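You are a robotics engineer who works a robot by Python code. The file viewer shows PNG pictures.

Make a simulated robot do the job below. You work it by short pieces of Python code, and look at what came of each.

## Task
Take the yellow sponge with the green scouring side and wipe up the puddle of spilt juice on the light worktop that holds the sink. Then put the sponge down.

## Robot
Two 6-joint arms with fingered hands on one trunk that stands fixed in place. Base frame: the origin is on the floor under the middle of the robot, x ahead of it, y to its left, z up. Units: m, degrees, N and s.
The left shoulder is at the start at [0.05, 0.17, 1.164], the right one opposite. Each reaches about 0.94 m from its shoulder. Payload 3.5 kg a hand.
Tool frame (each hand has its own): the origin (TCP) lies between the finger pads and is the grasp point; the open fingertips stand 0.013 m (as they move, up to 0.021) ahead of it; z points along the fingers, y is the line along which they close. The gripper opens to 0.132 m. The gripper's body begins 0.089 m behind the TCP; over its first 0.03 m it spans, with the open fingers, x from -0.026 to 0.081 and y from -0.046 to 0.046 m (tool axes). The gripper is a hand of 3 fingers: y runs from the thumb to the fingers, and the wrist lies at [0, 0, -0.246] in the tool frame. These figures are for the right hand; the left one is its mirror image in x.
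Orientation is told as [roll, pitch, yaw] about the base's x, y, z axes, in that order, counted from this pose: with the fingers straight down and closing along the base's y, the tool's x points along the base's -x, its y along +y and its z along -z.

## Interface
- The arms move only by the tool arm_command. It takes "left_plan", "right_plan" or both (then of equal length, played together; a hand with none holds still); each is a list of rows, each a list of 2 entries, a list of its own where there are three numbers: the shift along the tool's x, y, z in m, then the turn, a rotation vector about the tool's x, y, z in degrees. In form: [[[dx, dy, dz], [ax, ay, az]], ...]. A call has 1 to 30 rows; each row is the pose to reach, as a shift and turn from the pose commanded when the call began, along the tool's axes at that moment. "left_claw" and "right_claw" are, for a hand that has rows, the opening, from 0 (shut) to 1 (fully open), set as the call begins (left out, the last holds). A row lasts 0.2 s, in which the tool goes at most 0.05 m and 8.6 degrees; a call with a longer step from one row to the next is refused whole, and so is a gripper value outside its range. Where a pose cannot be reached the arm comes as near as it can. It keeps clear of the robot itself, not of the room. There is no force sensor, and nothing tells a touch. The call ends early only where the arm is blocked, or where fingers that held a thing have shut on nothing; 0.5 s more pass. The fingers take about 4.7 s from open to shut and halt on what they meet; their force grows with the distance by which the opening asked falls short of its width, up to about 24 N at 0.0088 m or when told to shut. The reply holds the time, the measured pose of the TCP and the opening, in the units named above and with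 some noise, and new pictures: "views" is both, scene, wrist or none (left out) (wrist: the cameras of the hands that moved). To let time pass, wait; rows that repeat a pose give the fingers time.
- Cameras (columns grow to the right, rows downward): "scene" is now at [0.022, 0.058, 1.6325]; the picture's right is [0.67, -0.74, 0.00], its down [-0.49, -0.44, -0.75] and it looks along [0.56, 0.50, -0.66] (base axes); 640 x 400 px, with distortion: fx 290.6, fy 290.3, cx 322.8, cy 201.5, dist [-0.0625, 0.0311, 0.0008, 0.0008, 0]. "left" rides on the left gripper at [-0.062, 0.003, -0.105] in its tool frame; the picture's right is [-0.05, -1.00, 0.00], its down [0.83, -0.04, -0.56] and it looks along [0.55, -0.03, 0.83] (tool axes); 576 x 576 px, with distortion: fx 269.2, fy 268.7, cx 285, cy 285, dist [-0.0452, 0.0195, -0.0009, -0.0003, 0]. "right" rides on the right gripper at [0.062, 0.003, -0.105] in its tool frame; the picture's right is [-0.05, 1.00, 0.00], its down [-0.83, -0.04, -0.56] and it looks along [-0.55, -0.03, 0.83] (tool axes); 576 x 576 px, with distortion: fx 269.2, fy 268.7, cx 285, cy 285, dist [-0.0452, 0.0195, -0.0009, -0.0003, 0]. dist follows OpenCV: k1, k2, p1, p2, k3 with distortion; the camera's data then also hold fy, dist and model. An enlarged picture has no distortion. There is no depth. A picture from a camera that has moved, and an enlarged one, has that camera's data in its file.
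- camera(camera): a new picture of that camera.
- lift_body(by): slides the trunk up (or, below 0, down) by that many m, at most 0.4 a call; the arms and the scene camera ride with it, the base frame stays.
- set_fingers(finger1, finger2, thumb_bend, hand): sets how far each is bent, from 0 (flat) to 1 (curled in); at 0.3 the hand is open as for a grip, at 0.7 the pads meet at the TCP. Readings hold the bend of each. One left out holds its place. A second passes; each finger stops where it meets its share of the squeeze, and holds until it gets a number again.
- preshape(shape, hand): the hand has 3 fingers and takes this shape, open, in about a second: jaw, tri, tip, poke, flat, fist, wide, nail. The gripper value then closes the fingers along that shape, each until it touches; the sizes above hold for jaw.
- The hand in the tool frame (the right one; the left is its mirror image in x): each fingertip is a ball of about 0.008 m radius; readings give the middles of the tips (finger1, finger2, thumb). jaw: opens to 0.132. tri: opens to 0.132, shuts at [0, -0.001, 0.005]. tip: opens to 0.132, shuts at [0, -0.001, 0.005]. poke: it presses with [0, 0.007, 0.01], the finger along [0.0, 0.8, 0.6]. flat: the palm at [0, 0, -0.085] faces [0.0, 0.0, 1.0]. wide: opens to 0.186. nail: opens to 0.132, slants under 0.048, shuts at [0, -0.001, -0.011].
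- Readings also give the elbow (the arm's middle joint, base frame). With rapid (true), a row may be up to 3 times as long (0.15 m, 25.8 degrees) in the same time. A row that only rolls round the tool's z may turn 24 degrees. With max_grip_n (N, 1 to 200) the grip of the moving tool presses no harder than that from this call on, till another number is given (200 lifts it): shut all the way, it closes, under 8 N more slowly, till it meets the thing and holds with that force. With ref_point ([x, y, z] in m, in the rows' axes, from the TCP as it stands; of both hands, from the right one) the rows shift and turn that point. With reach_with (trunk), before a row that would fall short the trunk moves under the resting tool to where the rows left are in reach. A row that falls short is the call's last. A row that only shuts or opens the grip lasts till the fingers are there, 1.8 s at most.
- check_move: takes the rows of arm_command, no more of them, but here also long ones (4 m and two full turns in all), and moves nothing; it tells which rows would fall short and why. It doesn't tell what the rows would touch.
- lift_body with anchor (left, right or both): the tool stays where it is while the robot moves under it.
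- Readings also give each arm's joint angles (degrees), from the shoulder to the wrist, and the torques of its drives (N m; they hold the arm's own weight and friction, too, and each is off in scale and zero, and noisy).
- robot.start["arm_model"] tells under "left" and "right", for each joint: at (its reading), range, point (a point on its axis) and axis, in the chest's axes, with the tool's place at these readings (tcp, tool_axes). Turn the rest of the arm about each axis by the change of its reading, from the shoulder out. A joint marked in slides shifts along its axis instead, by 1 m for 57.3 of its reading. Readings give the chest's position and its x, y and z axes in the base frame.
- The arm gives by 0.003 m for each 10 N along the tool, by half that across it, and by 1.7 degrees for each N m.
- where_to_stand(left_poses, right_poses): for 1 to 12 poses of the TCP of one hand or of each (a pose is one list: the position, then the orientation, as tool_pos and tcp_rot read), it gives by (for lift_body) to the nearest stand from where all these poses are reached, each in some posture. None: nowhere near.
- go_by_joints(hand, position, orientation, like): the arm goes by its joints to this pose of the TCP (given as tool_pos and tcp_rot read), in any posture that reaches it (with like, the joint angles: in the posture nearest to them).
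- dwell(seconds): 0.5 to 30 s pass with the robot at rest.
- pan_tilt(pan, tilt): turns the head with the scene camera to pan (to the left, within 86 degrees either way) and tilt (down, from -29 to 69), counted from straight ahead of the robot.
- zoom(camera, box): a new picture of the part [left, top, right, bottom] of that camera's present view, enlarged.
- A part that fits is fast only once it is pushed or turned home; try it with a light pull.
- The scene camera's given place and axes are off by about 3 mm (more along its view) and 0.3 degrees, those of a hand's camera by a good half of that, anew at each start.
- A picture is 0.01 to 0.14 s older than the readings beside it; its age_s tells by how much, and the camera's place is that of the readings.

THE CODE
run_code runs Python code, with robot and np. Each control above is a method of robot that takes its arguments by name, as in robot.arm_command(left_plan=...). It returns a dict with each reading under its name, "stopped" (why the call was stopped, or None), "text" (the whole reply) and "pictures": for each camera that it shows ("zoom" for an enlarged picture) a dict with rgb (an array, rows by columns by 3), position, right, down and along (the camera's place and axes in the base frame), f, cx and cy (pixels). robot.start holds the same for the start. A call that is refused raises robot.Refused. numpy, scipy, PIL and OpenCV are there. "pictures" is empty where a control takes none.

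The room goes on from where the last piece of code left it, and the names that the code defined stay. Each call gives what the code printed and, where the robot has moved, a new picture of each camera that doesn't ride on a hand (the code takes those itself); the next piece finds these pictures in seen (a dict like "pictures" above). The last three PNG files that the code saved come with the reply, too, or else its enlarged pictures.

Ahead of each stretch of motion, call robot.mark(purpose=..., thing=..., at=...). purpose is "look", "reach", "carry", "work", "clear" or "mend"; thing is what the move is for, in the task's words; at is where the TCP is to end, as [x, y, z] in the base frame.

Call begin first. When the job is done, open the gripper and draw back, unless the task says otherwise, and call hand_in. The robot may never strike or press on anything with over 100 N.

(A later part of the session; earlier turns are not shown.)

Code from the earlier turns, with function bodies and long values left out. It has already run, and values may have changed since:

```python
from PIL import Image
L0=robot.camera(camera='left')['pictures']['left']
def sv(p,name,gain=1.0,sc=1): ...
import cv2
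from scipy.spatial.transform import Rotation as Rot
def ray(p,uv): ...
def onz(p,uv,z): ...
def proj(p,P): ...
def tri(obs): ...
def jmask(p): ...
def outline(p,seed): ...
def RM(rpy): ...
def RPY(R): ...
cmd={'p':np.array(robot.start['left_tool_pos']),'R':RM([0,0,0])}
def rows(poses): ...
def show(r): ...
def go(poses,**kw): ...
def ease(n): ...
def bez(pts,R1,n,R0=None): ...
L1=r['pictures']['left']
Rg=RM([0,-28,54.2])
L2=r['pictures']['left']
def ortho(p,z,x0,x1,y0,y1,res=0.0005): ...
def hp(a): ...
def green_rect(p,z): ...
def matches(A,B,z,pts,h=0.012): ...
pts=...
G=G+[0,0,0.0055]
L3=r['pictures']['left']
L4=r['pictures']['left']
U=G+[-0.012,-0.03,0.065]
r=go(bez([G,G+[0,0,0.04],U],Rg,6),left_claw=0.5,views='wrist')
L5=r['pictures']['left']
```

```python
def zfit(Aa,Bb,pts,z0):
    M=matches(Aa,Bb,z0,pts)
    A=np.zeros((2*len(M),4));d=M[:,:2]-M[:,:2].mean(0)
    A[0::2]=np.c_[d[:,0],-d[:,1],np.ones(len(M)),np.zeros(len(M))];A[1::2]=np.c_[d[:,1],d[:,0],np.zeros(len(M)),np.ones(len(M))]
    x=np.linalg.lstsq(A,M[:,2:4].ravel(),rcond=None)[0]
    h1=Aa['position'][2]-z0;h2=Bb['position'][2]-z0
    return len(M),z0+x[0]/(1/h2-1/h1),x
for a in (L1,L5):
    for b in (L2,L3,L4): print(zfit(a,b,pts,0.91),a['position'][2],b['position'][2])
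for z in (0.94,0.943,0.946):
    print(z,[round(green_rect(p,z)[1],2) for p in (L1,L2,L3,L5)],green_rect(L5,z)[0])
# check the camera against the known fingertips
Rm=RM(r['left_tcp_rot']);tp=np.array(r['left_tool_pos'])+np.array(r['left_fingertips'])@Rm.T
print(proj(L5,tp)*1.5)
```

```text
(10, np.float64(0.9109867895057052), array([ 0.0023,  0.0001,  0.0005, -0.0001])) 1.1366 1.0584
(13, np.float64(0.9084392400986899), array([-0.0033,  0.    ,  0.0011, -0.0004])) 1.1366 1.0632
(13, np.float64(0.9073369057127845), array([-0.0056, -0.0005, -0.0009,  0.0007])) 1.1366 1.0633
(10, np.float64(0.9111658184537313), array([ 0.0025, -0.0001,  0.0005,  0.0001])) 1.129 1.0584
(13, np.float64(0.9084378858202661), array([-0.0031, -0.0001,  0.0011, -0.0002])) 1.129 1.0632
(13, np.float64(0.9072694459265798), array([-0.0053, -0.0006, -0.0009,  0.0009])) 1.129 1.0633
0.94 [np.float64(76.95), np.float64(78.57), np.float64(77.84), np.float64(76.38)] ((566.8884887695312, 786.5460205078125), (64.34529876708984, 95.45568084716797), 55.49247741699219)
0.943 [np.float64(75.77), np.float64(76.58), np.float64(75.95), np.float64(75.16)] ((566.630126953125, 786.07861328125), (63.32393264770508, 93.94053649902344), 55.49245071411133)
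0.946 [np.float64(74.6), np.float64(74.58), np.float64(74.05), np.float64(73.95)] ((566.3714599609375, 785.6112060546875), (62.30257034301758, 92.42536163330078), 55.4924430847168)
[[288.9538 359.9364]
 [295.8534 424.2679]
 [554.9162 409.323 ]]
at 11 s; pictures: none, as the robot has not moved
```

```python
H=0.909
Rg=RM([0,-27,55.3])
SC=np.array([0.5666,0.786])
G=np.array([*SC,0.9275])-0.0045*Rg[:,2]+[-0.001,0.0015,0]
robot.mark(purpose='mend',thing='yellow sponge with the green scouring side',at=G.tolist())
P=bez([cmd['p'],G+[0,0,0.055],G],Rg,11)
print(robot.check_move(left_plan=rows(P))['text'])
r=go(P,left_claw=0.88,views='wrist')
L6=r['pictures']['left'];sv(L6,'L6.png',1.6,1.5)
if r['stopped'] is None:
    r=go([(G,Rg)],left_claw=0.48,views='wrist')
    L7=r['pictures']['left'];sv(L7,'L7.png',1.6,1.5)
    print(r['left_fingertips'],r['left_bend'])
```

```text
every row is in reach
left fingertips at the last pose, as now bent (base frame): [[0.539, 0.818, 0.933], [0.527, 0.8, 0.922], [0.601, 0.762, 0.928]]
None {'clock': 13.0, 'left_tool_pos': [0.5651, 0.7853, 0.9326], 'left_tcp_rot': [-0.1, -27.0, 55.5], 'left_opening': 0.1174, 'left_joint angles': [49.1, 89.1, 0.0, 15.4, -3.2, -62.1, 97.2], 'left_joint torques': [0.3, 16.38, -0.2, -0.84, 0.05, 0.56, -0.07], 'chest position': [0.0008, 0.0005, 1.1628]}
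None {'clock': 15.2, 'left_tool_pos': [0.5625, 0.7854, 0.9318], 'left_tcp_rot': [0.1, -27.1, 55.5], 'left_opening': 0.0763, 'left_joint angles': [49.3, 89.1, 0.0, 15.4, -3.3, -62.2, 97.0], 'left_joint torques': [-3.25, 17.12, -0.03, -0.93, 0.91, 0.64, 0.04], 'chest position': [0.0004, 0.0007, 1.1628]}
[[-0.0122, 0.0446, 0.0062], [0.0121, 0.0564, 0.0059], [-0.0004, -0.041, 0.0036]] [0.48, 0.41, 0.51]
at 15 s; pictures: scene, L6.png, L7.png
```

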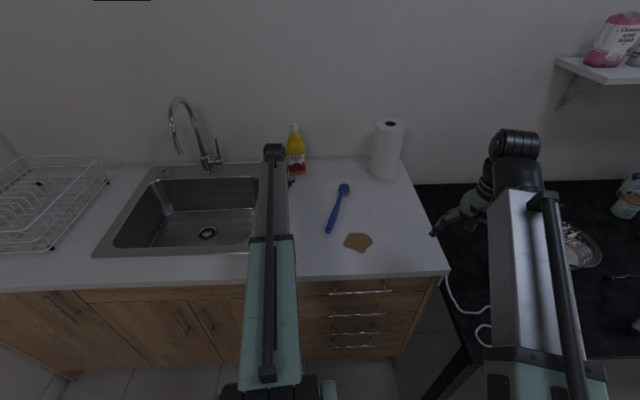

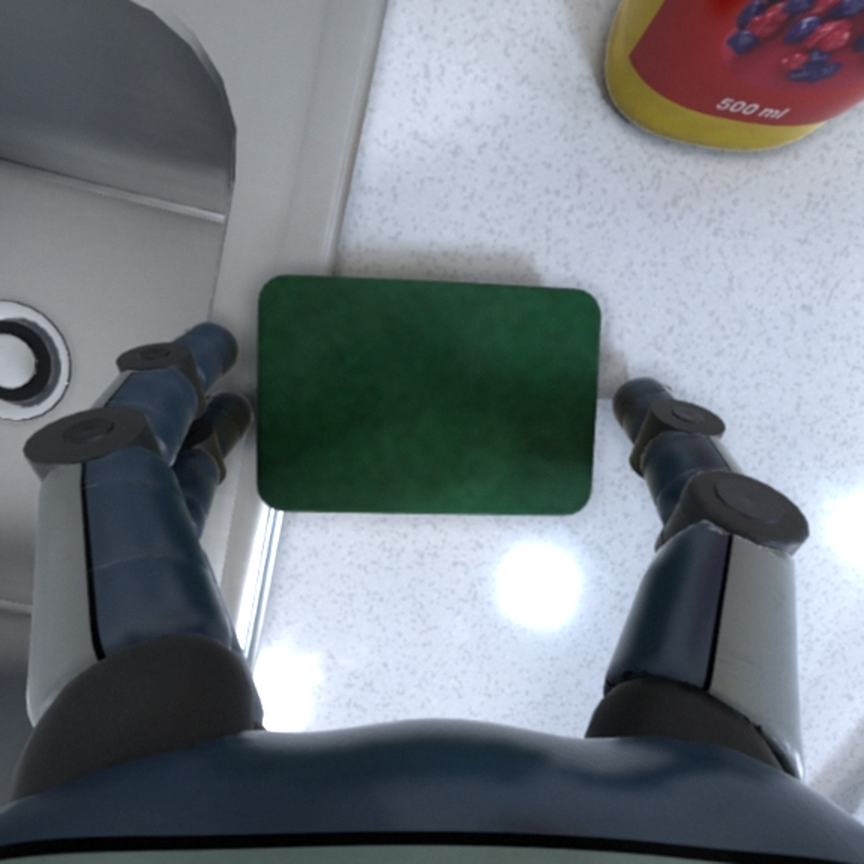

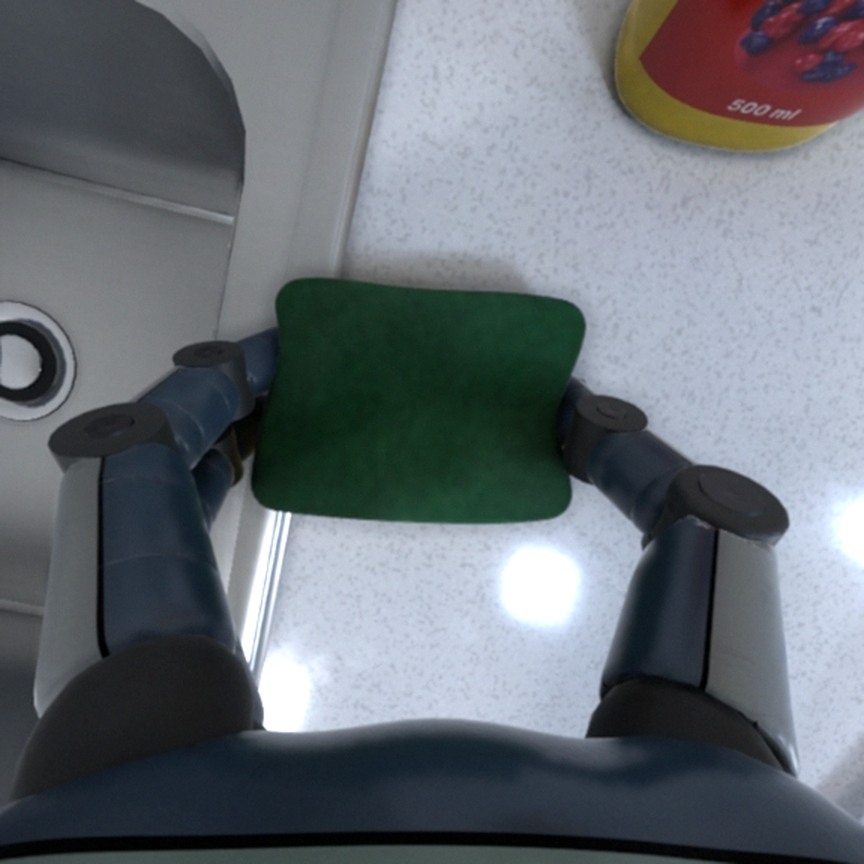

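```python
robot.mark(purpose='carry',thing='yellow sponge with the green scouring side',at=[0.545,0.415,0.975])
P=[(G+[0,0,dz],Rg) for dz in (0.002,0.0035,0.005,0.007,0.011,0.018,0.028)]+[(G+[-0.001,-0.003,0.04],Rg),(G+[-0.003,-0.008,0.05],Rg)]
r=go(P,left_claw=0.47,views='wrist')
L8=r['pictures']['left'];sv(L8,'L8.png',1.6,1.5)
print(r['left_fingertips'],r['left_bend'])
```

```text
None {'clock': 17.6, 'left_tool_pos': [0.5615, 0.7766, 0.9841], 'left_tcp_rot': [-0.2, -27.1, 55.5], 'left_opening': 0.0582, 'left_joint angles': [48.8, 93.3, 0.0, 15.0, -3.2, -66.3, 97.2], 'left_joint torques': [-0.53, 16.36, -0.2, 0.72, -0.05, 0.39, -0.01], 'chest position': [0.0008, 0.0005, 1.1629]}
[[-0.0118, 0.0376, 0.0062], [0.0117, 0.0393, 0.0051], [0.0003, -0.0383, 0.0044]] [0.53, 0.51, 0.53]
at 18 s; pictures: scene, L8.png
```

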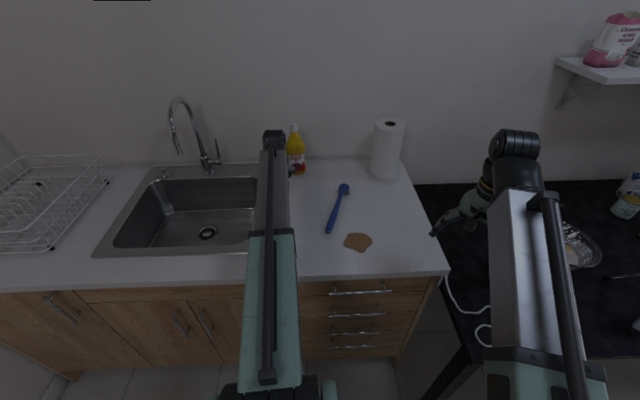

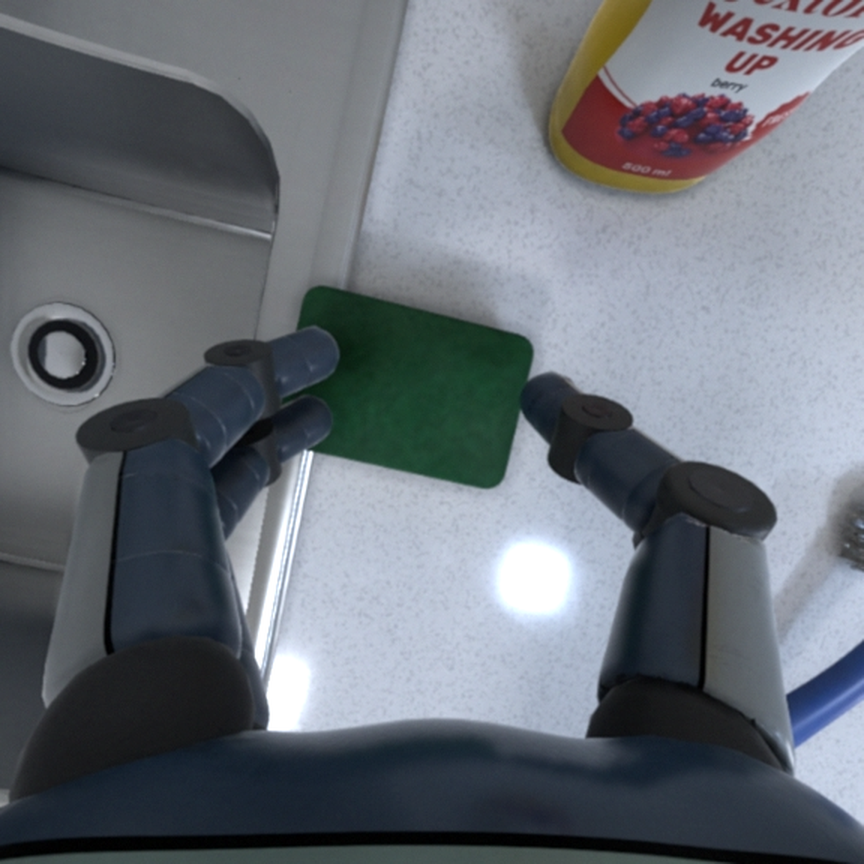

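```python
for p in (L3,L5,L6,L7,L8):
    rc=green_rect(p,0.9435)[0];print(np.round(rc[0],1),np.round(rc[1],1),round(rc[2],1),cv2.boxPoints(rc).round(0).tolist())
def crop(p,box,sc=4,g=0.6):
    a=(255*(p['rgb']/255.)**g).astype(np.uint8)
    return Image.fromarray(a).crop(box).resize(((box[2]-box[0])*sc,(box[3]-box[1])*sc),Image.BICUBIC)
im=Image.new('RGB',(1360,1680))
im.paste(crop(L4,(110,160,450,370)),(0,0));im.paste(crop(L7,(110,160,450,370)),(0,840));im.save('cmp.png')
zz=robot.zoom(camera='left',box=[150,150,400,380])['pictures']['zoom'];crop(zz,(0,0,576,576),2).save('zz.png')
zs=robot.zoom(camera='scene',box=[80,215,150,265])['pictures']['zoom'];crop(zs,(0,0,640,397),2).save('zs.png')
```

```text
[565.6 785.6] [63.4 92.8] 54.6 [[509.0, 787.0], [585.0, 733.0], [622.0, 784.0], [546.0, 838.0]]
[566.6 786. ] [63.2 93.7] 55.5 [[510.0, 787.0], [587.0, 733.0], [623.0, 785.0], [546.0, 839.0]]
[566.  786.4] [64.3 93.9] 56.6 [[509.0, 785.0], [587.0, 734.0], [623.0, 787.0], [545.0, 839.0]]
[560.4 787.5] [65.1 89.7] 54.0 [[505.0, 788.0], [578.0, 735.0], [616.0, 787.0], [543.0, 840.0]]
[557.9 783.3] [64.1 92.7] 45.1 [[502.0, 793.0], [568.0, 728.0], [613.0, 773.0], [548.0, 839.0]]
at 18 s; pictures: cmp.png, zz.png, zs.png
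```

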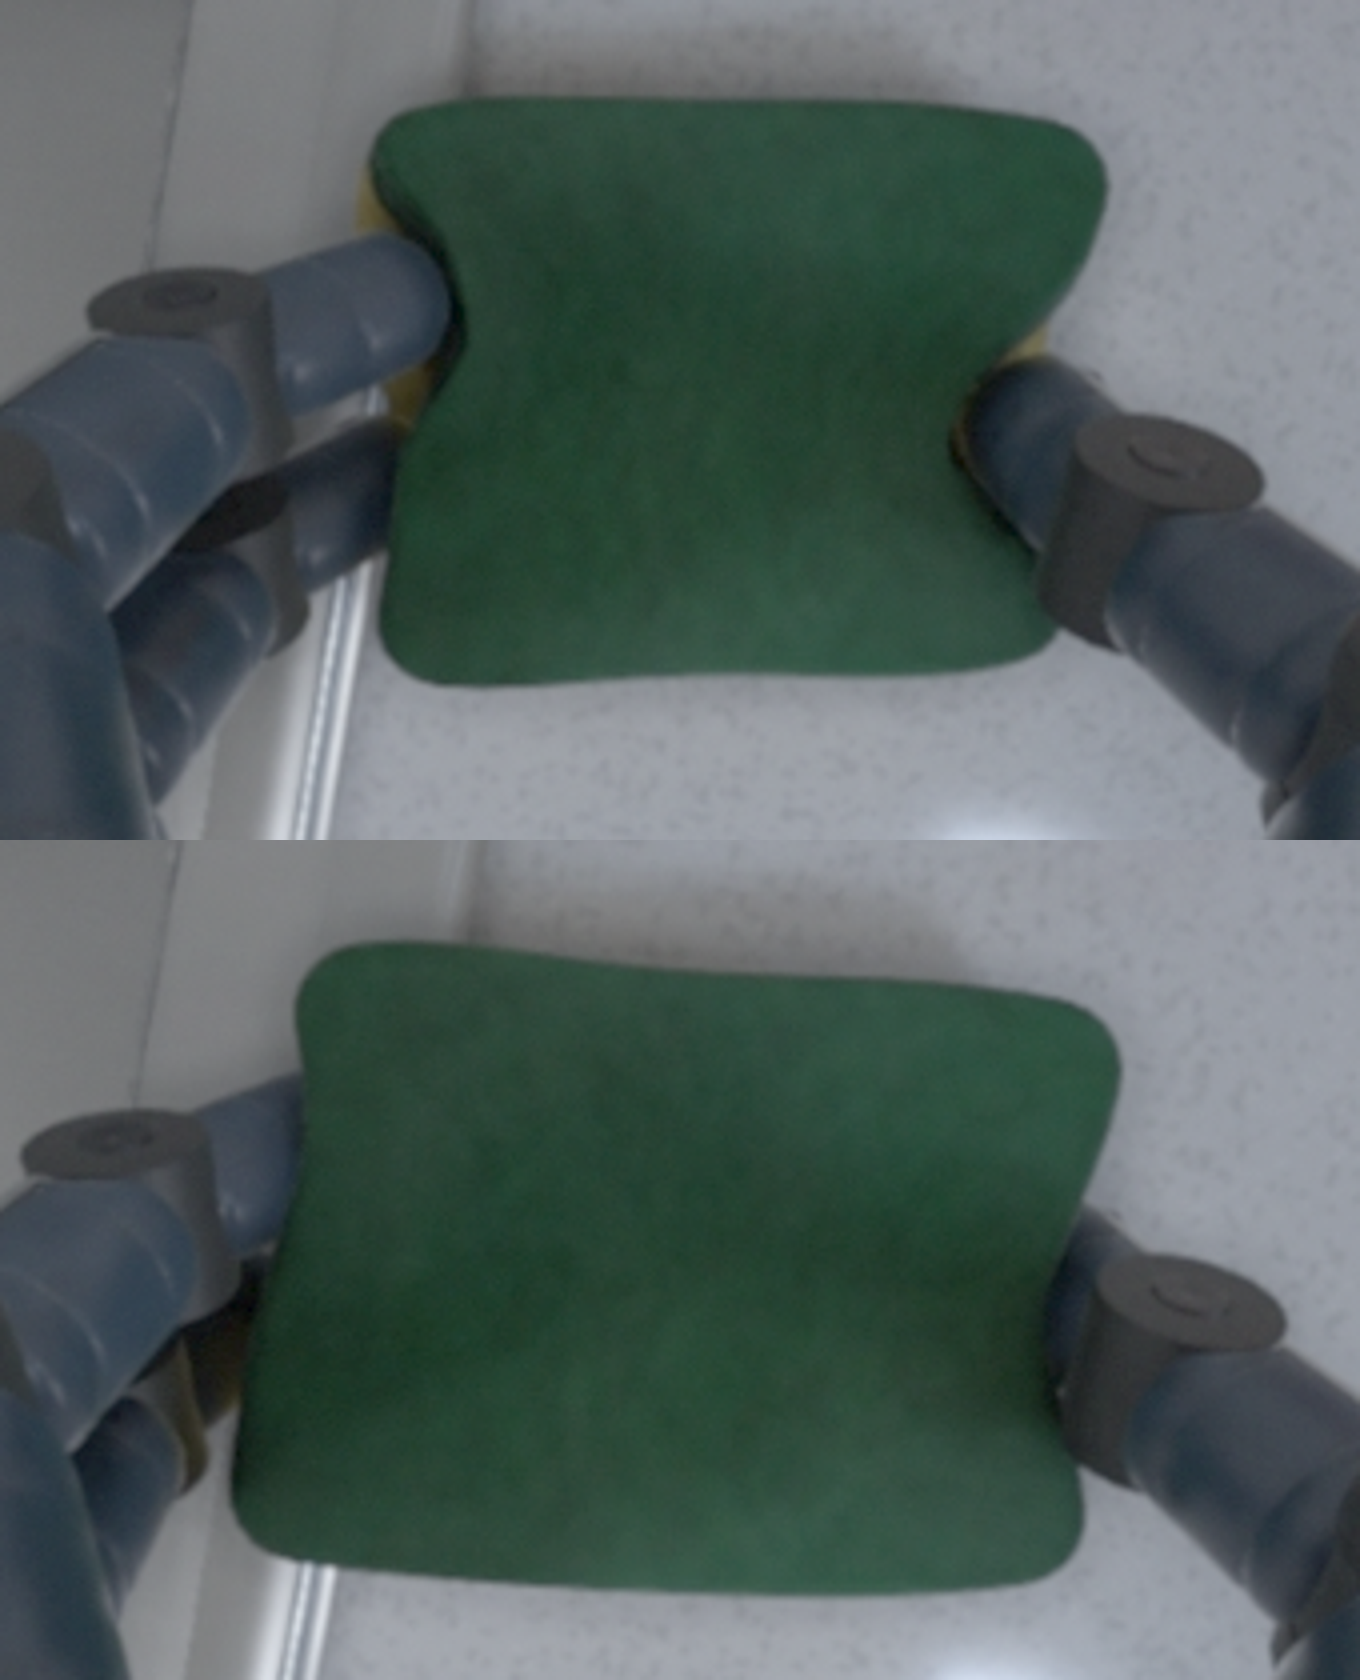

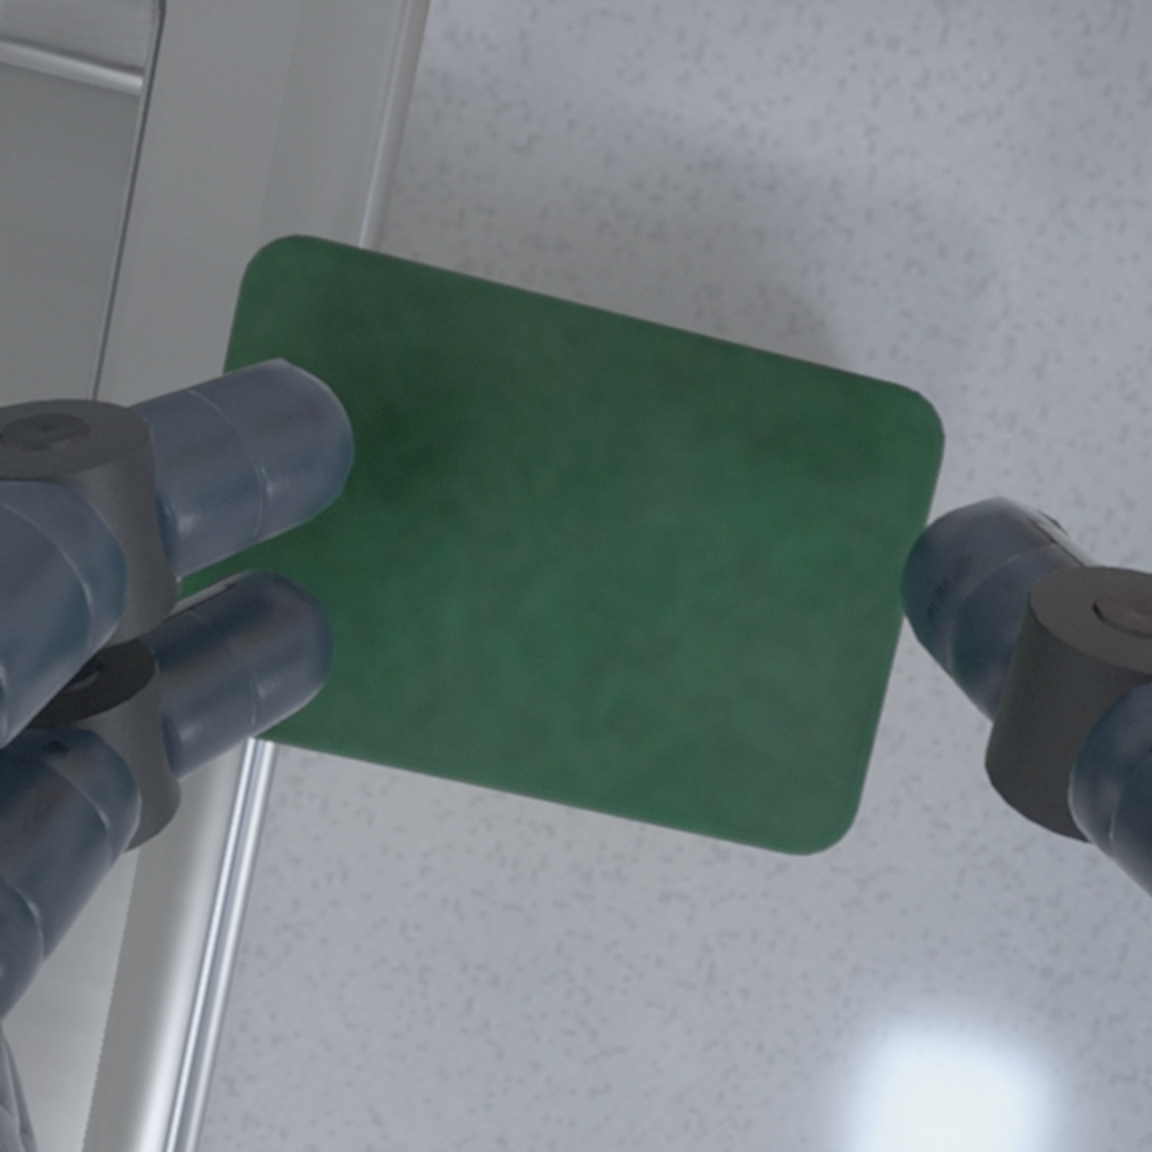

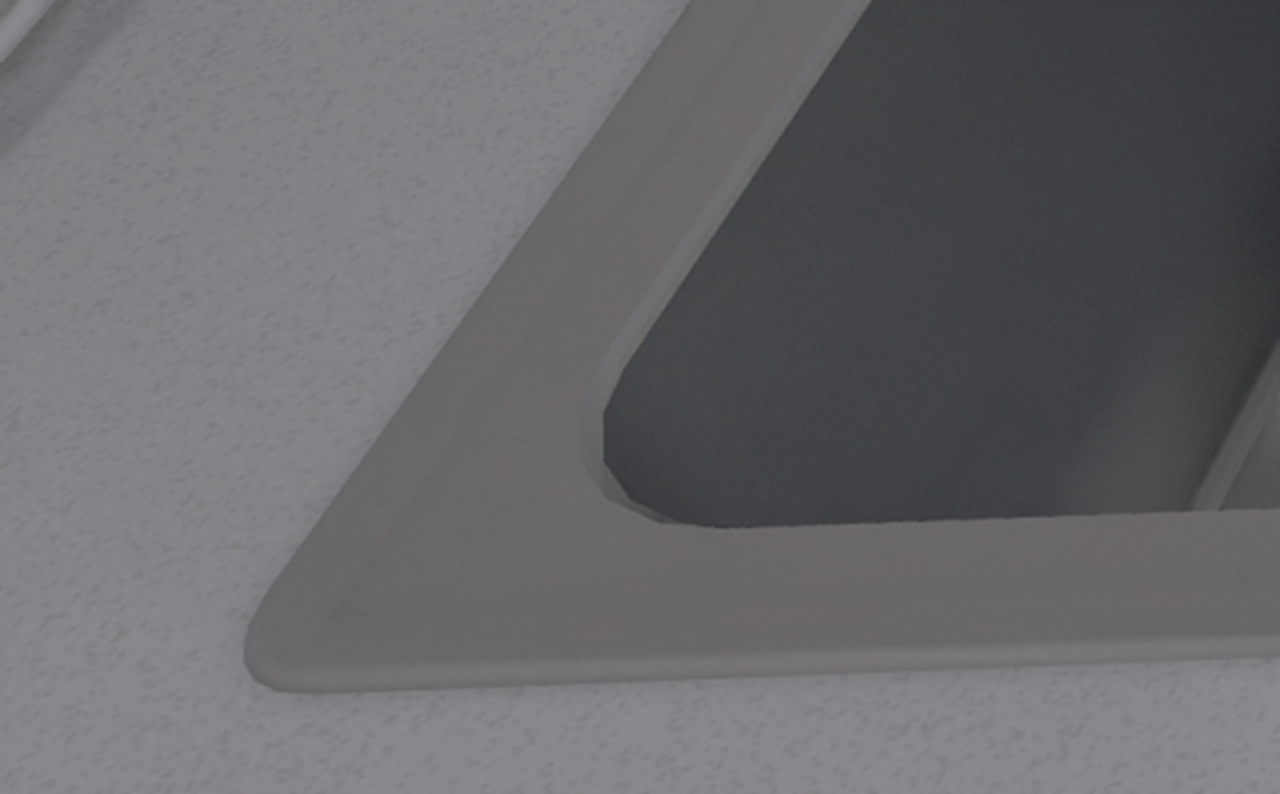

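```python
from scipy.optimize import least_squares
def gcont(p):
    a=cv2.GaussianBlur(p['rgb'].astype(np.float32),(0,0),0.7)
    m=((a[...,1]>a[...,0]*1.25)&(a[...,1]>a[...,2]*1.05)).astype(np.uint8)
    m=cv2.morphologyEx(m,cv2.MORPH_OPEN,np.ones((3,3)))
    return max(cv2.findContours(m,cv2.RETR_EXTERNAL,cv2.CHAIN_APPROX_NONE)[0],key=cv2.contourArea).reshape(-1,2)
def fitsp(p,x0,Ln=0.0935):
    rr=ray(p,gcont(p))
    def f(x):
        R=Rot.from_euler('xyz',x[3:6],degrees=True).as_matrix();n=R[:,2]
        t=((x[:3]-p['position'])@n)/(rr@n);Q=(p['position']+rr*t[:,None]-x[:3])@R
        q=np.abs(Q[:,:2])-np.array([Ln/2,x[6]/2])+0.007
        return 1000*(np.linalg.norm(np.maximum(q,0),axis=1)+np.minimum(q.max(1),0)-0.007)
    o=least_squares(f,x0,loss='cauchy',f_scale=0.4,x_scale=[.001]*3+[1]*3+[.001])
    return o.x,np.median(abs(o.fun))
for n,p in (('L1',L1),('L2',L2),('L3',L3),('L5',L5),('L6',L6)): print(n,fitsp(p,[0.565,0.786,0.944,0,0,-35,0.063]))
for n,p in (('L8',L8),('zz',zz)): print(n,fitsp(p,[0.558,0.783,0.944,0,0,-45,0.063]))
uu=np.array([0.714,-0.70,0]);vv=np.array([0.70,0.714,0])
for nm,uv in (('outer',(405,120)),('ridge',(385,120)),('inner',(280,120)),('basin',(143,120))): print(nm,onz(zz,np.array([uv])/2,H)@uu)
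zb=robot.zoom(camera='left',box=[140,270,240,370])['pictures']['zoom'];crop(zb,(0,0,576,576),2,0.8).save('zb.png')
zc=robot.zoom(camera='left',box=[170,130,270,230])['pictures']['zoom'];crop(zc,(0,0,576,576),2,0.7).save('zc.png')
crop(L0,(230,0,420,190),5,0.9).save('l0c.png')
```

```text
L1 (array([  0.5648,   0.7863,   0.9409,  -2.2123,   1.22  , -35.5684,
         0.0637]), np.float64(0.13389102385920598))
L2 (array([  0.5651,   0.7858,   0.9428,  -1.1152,   1.5406, -35.5283,
         0.0634]), np.float64(0.1333745198816988))
L3 (array([  0.5661,   0.7854,   0.9417,  -0.9983,   1.5171, -35.5669,
         0.0635]), np.float64(0.13398040275032497))
L5 (array([  0.5669,   0.7863,   0.9424,  -2.5925,   1.6641, -34.0725,
         0.0633]), np.float64(0.14848934364913163))
L6 (array([  0.5666,   0.7862,   0.9427,  -2.5668,   1.8396, -33.971 ,
         0.0636]), np.float64(0.12428764227016137))
L8 (array([  0.5581,   0.7834,   0.9412,  -3.7992,   2.3238, -45.2613,
         0.0639]), np.float64(0.21258385345250888))
zz (array([  0.5582,   0.7831,   0.9423,  -3.3174,   2.0611, -45.1924,
         0.0641]), np.float64(0.11426807512872296))
outer [-0.1871]
ridge [-0.19]
inner [-0.2055]
basin [-0.2256]
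at 18 s; pictures: zb.png, zc.png, l0c.png
```

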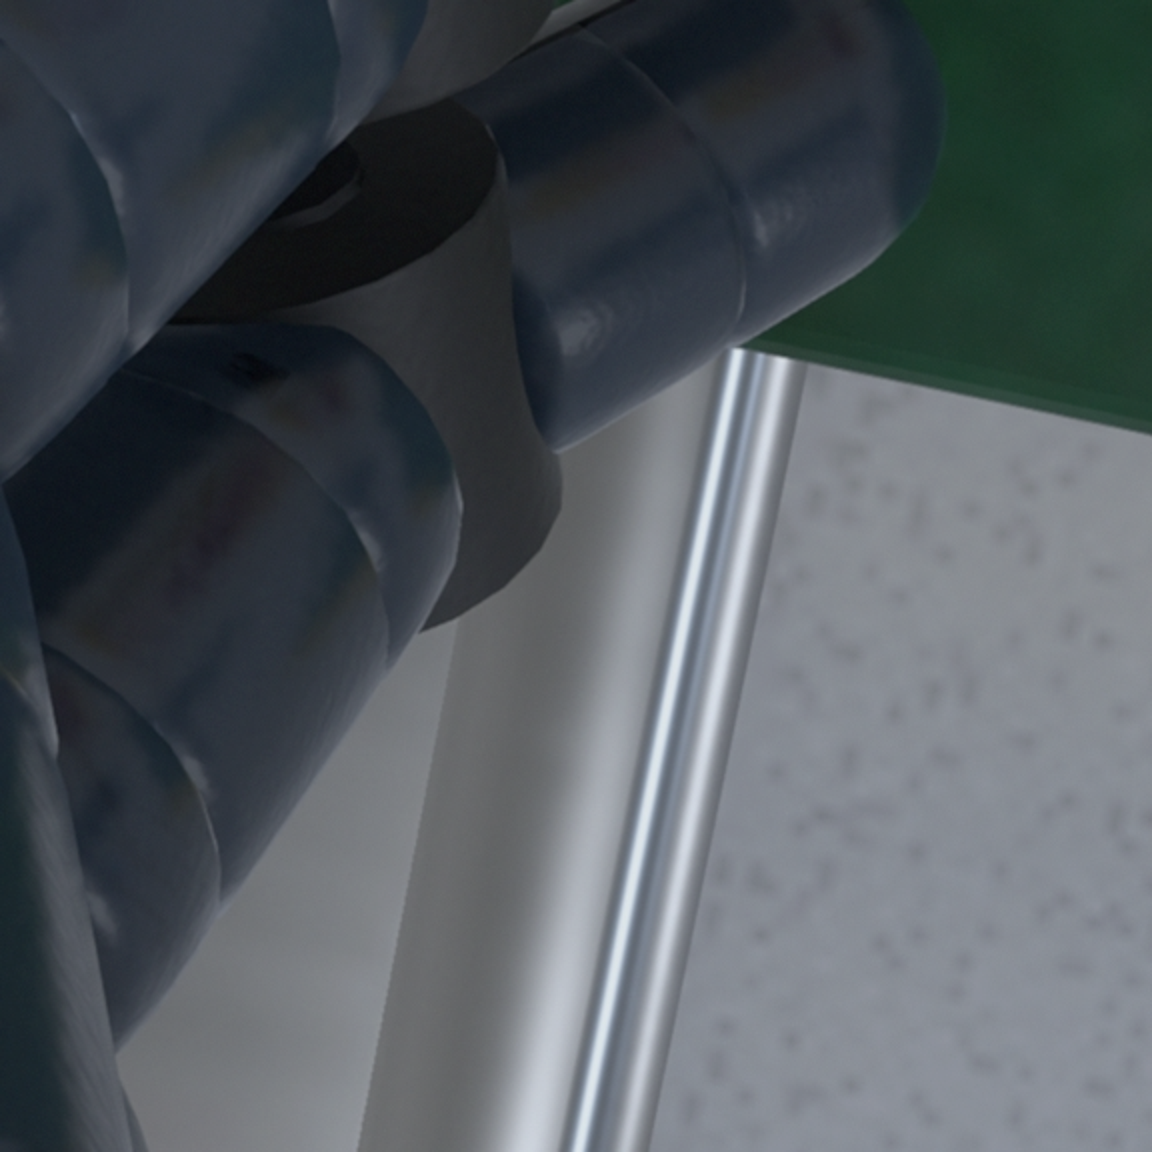

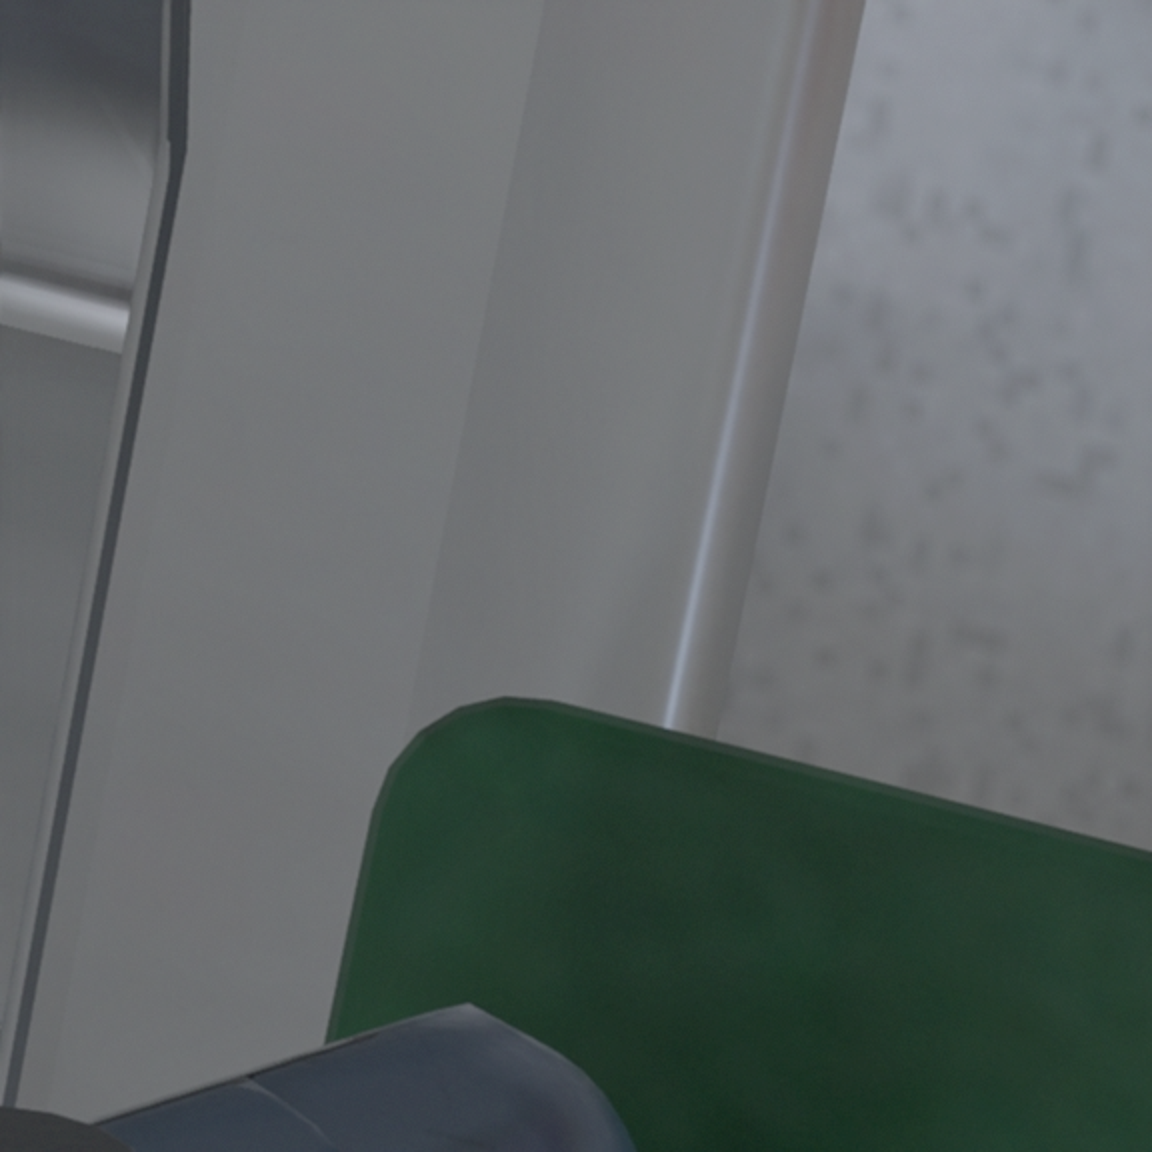

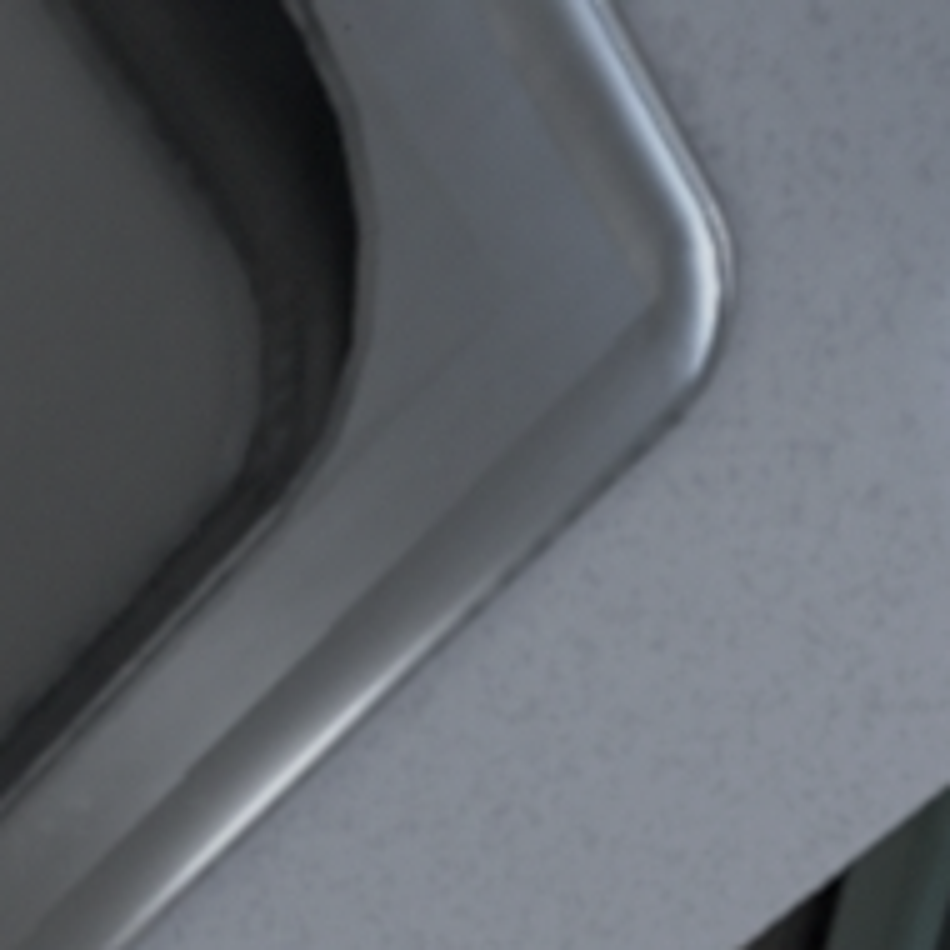

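```python
Rg=RM([2.5,-26.5,45.5])
SC=np.array([0.5582,0.7832])
G=np.array([*SC,0.929])-0.005*Rg[:,2]+0.002*vv+0.002*uu
robot.mark(purpose='mend',thing='yellow sponge with the green scouring side',at=G.tolist())
P=bez([cmd['p'],G+[0,0,0.052],G+[0,0,0.045],G],Rg,12)
ck=robot.check_move(left_plan=rows(P+[(G+0.05*uu,Rg)]))['text'];print(ck)
assert ck.startswith('every')
r=go(P,left_claw=0.88,views='wrist')
L9=r['pictures']['left'];sv(L9,'L9.png',1.4,1.5)
if r['stopped'] is None:
    r=go([(G,Rg)],left_claw=0.55,views='wrist')
    L10=r['pictures']['left'];sv(L10,'L10.png',1.4,1.5)
    print(r['left_fingertips'],r['left_bend'])
```

```text
every row is in reach
left fingertips at the last pose, as now bent (base frame): [[0.578, 0.78, 0.935], [0.562, 0.766, 0.925], [0.625, 0.72, 0.929]]
None {'clock': 20.5, 'left_tool_pos': [0.559, 0.7798, 0.9335], 'left_tcp_rot': [2.6, -26.3, 45.4], 'left_opening': 0.1142, 'left_joint angles': [49.8, 89.3, 0.0, 15.1, -0.8, -62.8, 86.5], 'left_joint torques': [-0.07, 16.26, 0.0, -1.17, 0.13, 0.54, -0.11], 'chest position': [0.0008, 0.0005, 1.1628]}
None {'clock': 22.5, 'left_tool_pos': [0.5595, 0.7795, 0.9326], 'left_tcp_rot': [2.6, -26.3, 45.4], 'left_opening': 0.0648, 'left_joint angles': [49.9, 89.2, 0.0, 15.1, -0.8, -62.7, 86.4], 'left_joint torques': [-1.33, 16.89, -0.08, -1.29, 0.33, 0.43, -0.04], 'chest position': [0.0008, 0.0007, 1.1628]}
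[[-0.0118, 0.0419, 0.0053], [0.0129, 0.04, 0.0047], [0.0001, -0.0405, 0.0041]] [0.49, 0.51, 0.51]
at 23 s; pictures: scene, L9.png, L10.png
```

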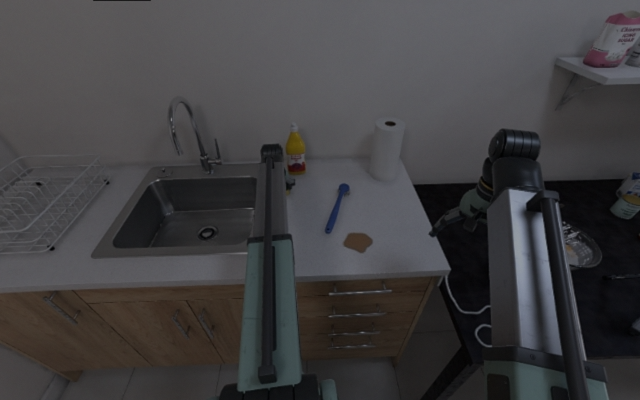

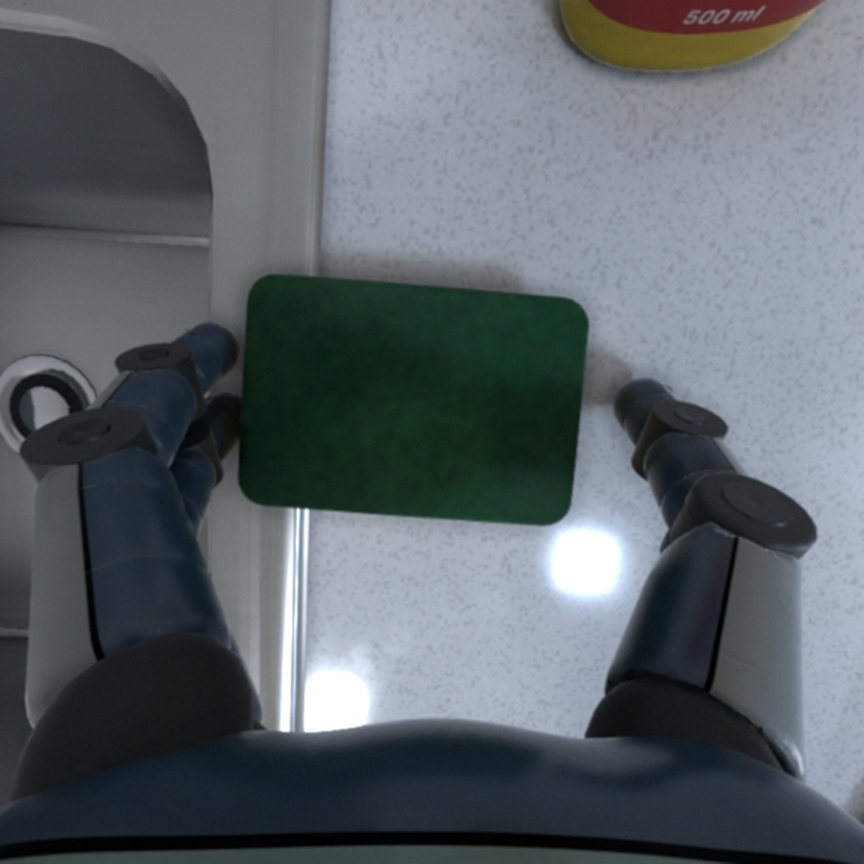

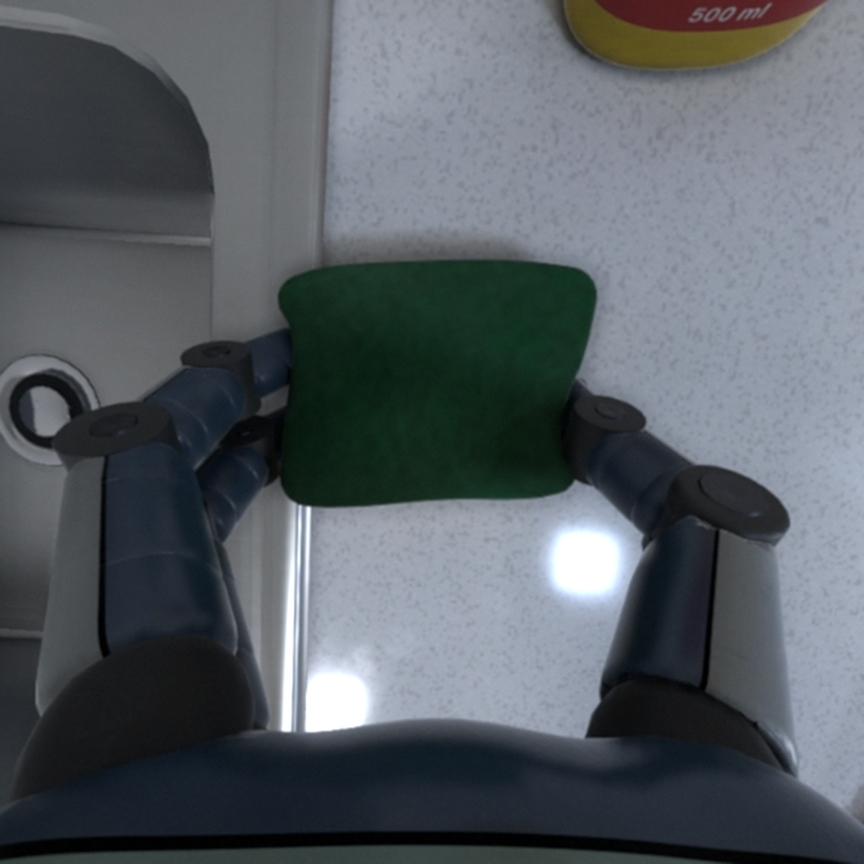

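```python
robot.mark(purpose='mend',thing='yellow sponge with the green scouring side',at=(G+0.04*uu).tolist())
r=go(bez([G,G+0.018*uu],Rg,5),views='wrist')
L11=r['pictures']['left'];sv(L11,'L11.png',1.4,1.5)
print(r['left_fingertips'],r['left_bend'])
```

```text
None {'clock': 24.2, 'left_tool_pos': [0.5719, 0.7673, 0.9333], 'left_tcp_rot': [2.8, -26.4, 45.7], 'left_opening': 0.0705, 'left_joint angles': [48.3, 89.3, 0.0, 15.1, -1.8, -62.8, 88.4], 'left_joint torques': [-4.78, 16.86, -0.14, -1.67, 1.25, 0.35, -0.08], 'chest position': [0.0005, 0.001, 1.1628]}
[[-0.013, 0.0461, 0.0053], [0.0116, 0.0425, 0.0049], [0.001, -0.0423, 0.0042]] [0.47, 0.49, 0.5]
at 24 s; pictures: scene, L11.png
```

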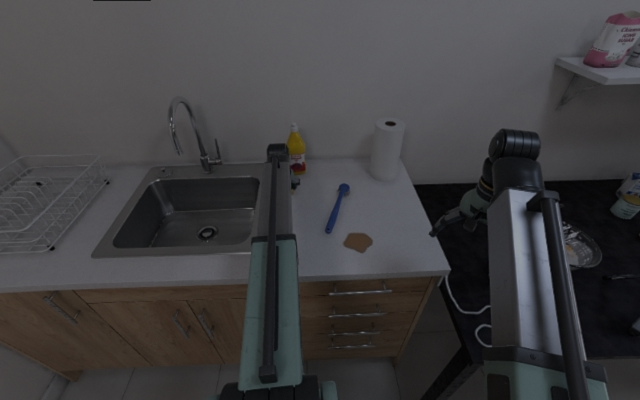

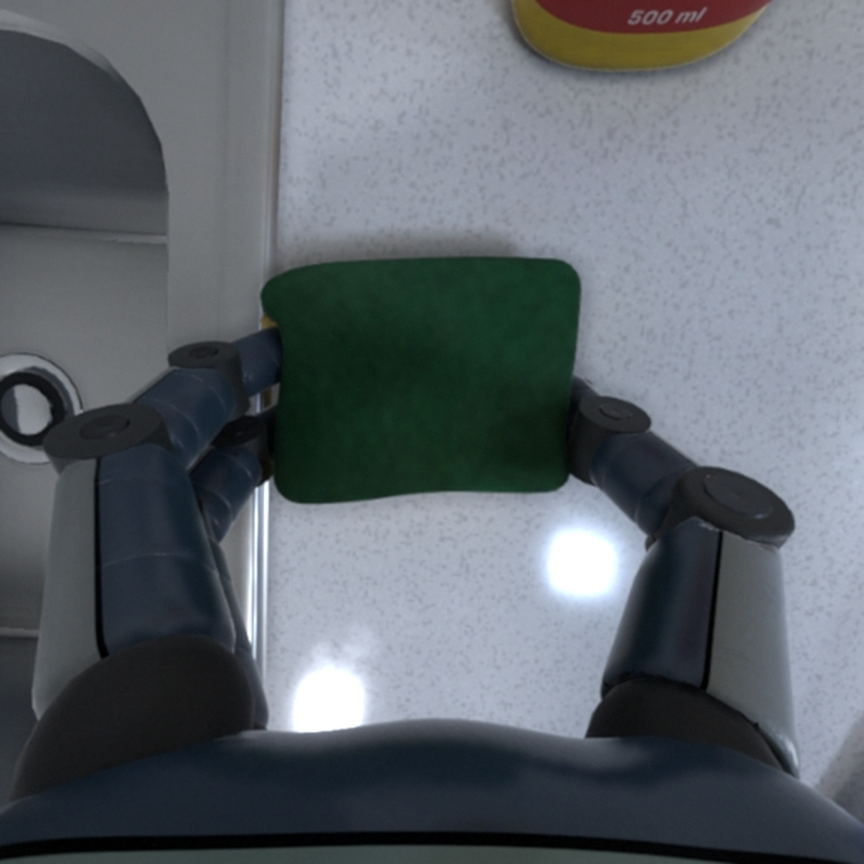

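```python
zc=robot.zoom(camera='left',box=[135,165,235,265])['pictures']['zoom'];crop(zc,(0,0,576,576),2,0.7).save('zc.png')
```

```text
at 27 s; pictures: zc.png
```

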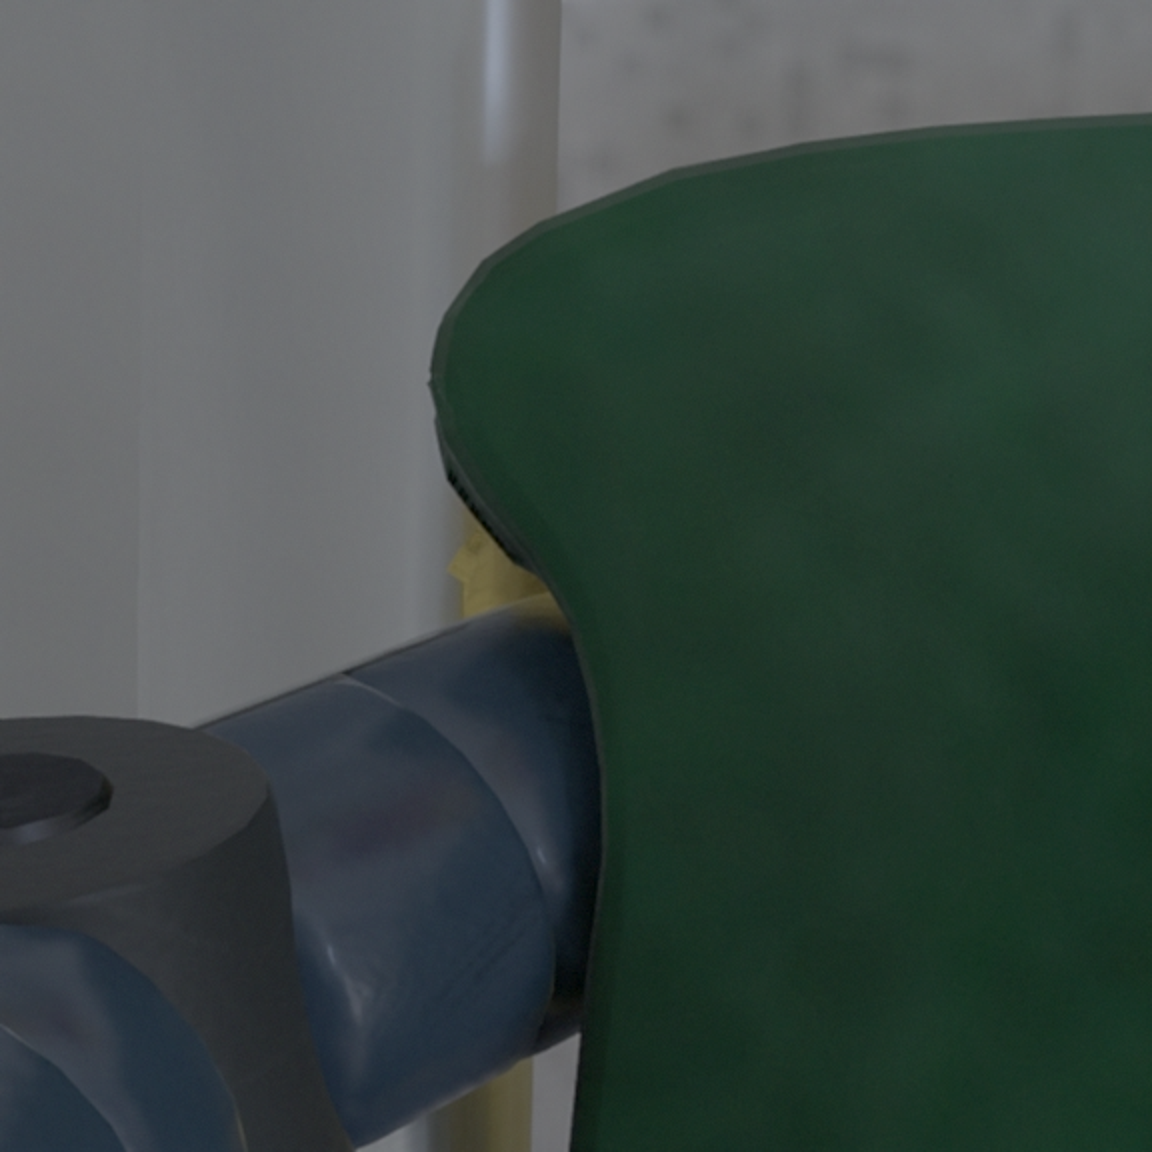

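```python
r=go(bez([cmd['p'],G+0.033*uu],Rg,5),max_grip_n=20,views='wrist')
L12=r['pictures']['left'];sv(L12,'L12.png',1.4,1.5)
print(r['left_fingertips'],r['left_bend'])
zc=robot.zoom(camera='left',box=[115,165,235,285])['pictures']['zoom'];crop(zc,(0,0,576,576),2,0.7).save('zc.png')
```

```text
None {'clock': 31.1, 'left_tool_pos': [0.581, 0.7601, 0.9345], 'left_tcp_rot': [2.9, -26.4, 45.8], 'left_opening': 0.0724, 'left_joint angles': [47.3, 89.3, 0.0, 15.1, -2.5, -62.8, 89.7], 'left_joint torques': [-7.76, 17.18, 0.05, -2.77, 2.1, 0.33, -0.1], 'chest position': [-0.0003, 0.002, 1.1642]}
[[-0.0117, 0.0507, 0.0045], [0.0115, 0.0458, 0.0061], [0.0003, -0.0424, 0.0038]] [0.45, 0.47, 0.5]
at 31 s; pictures: scene, L12.png, zc.png
```

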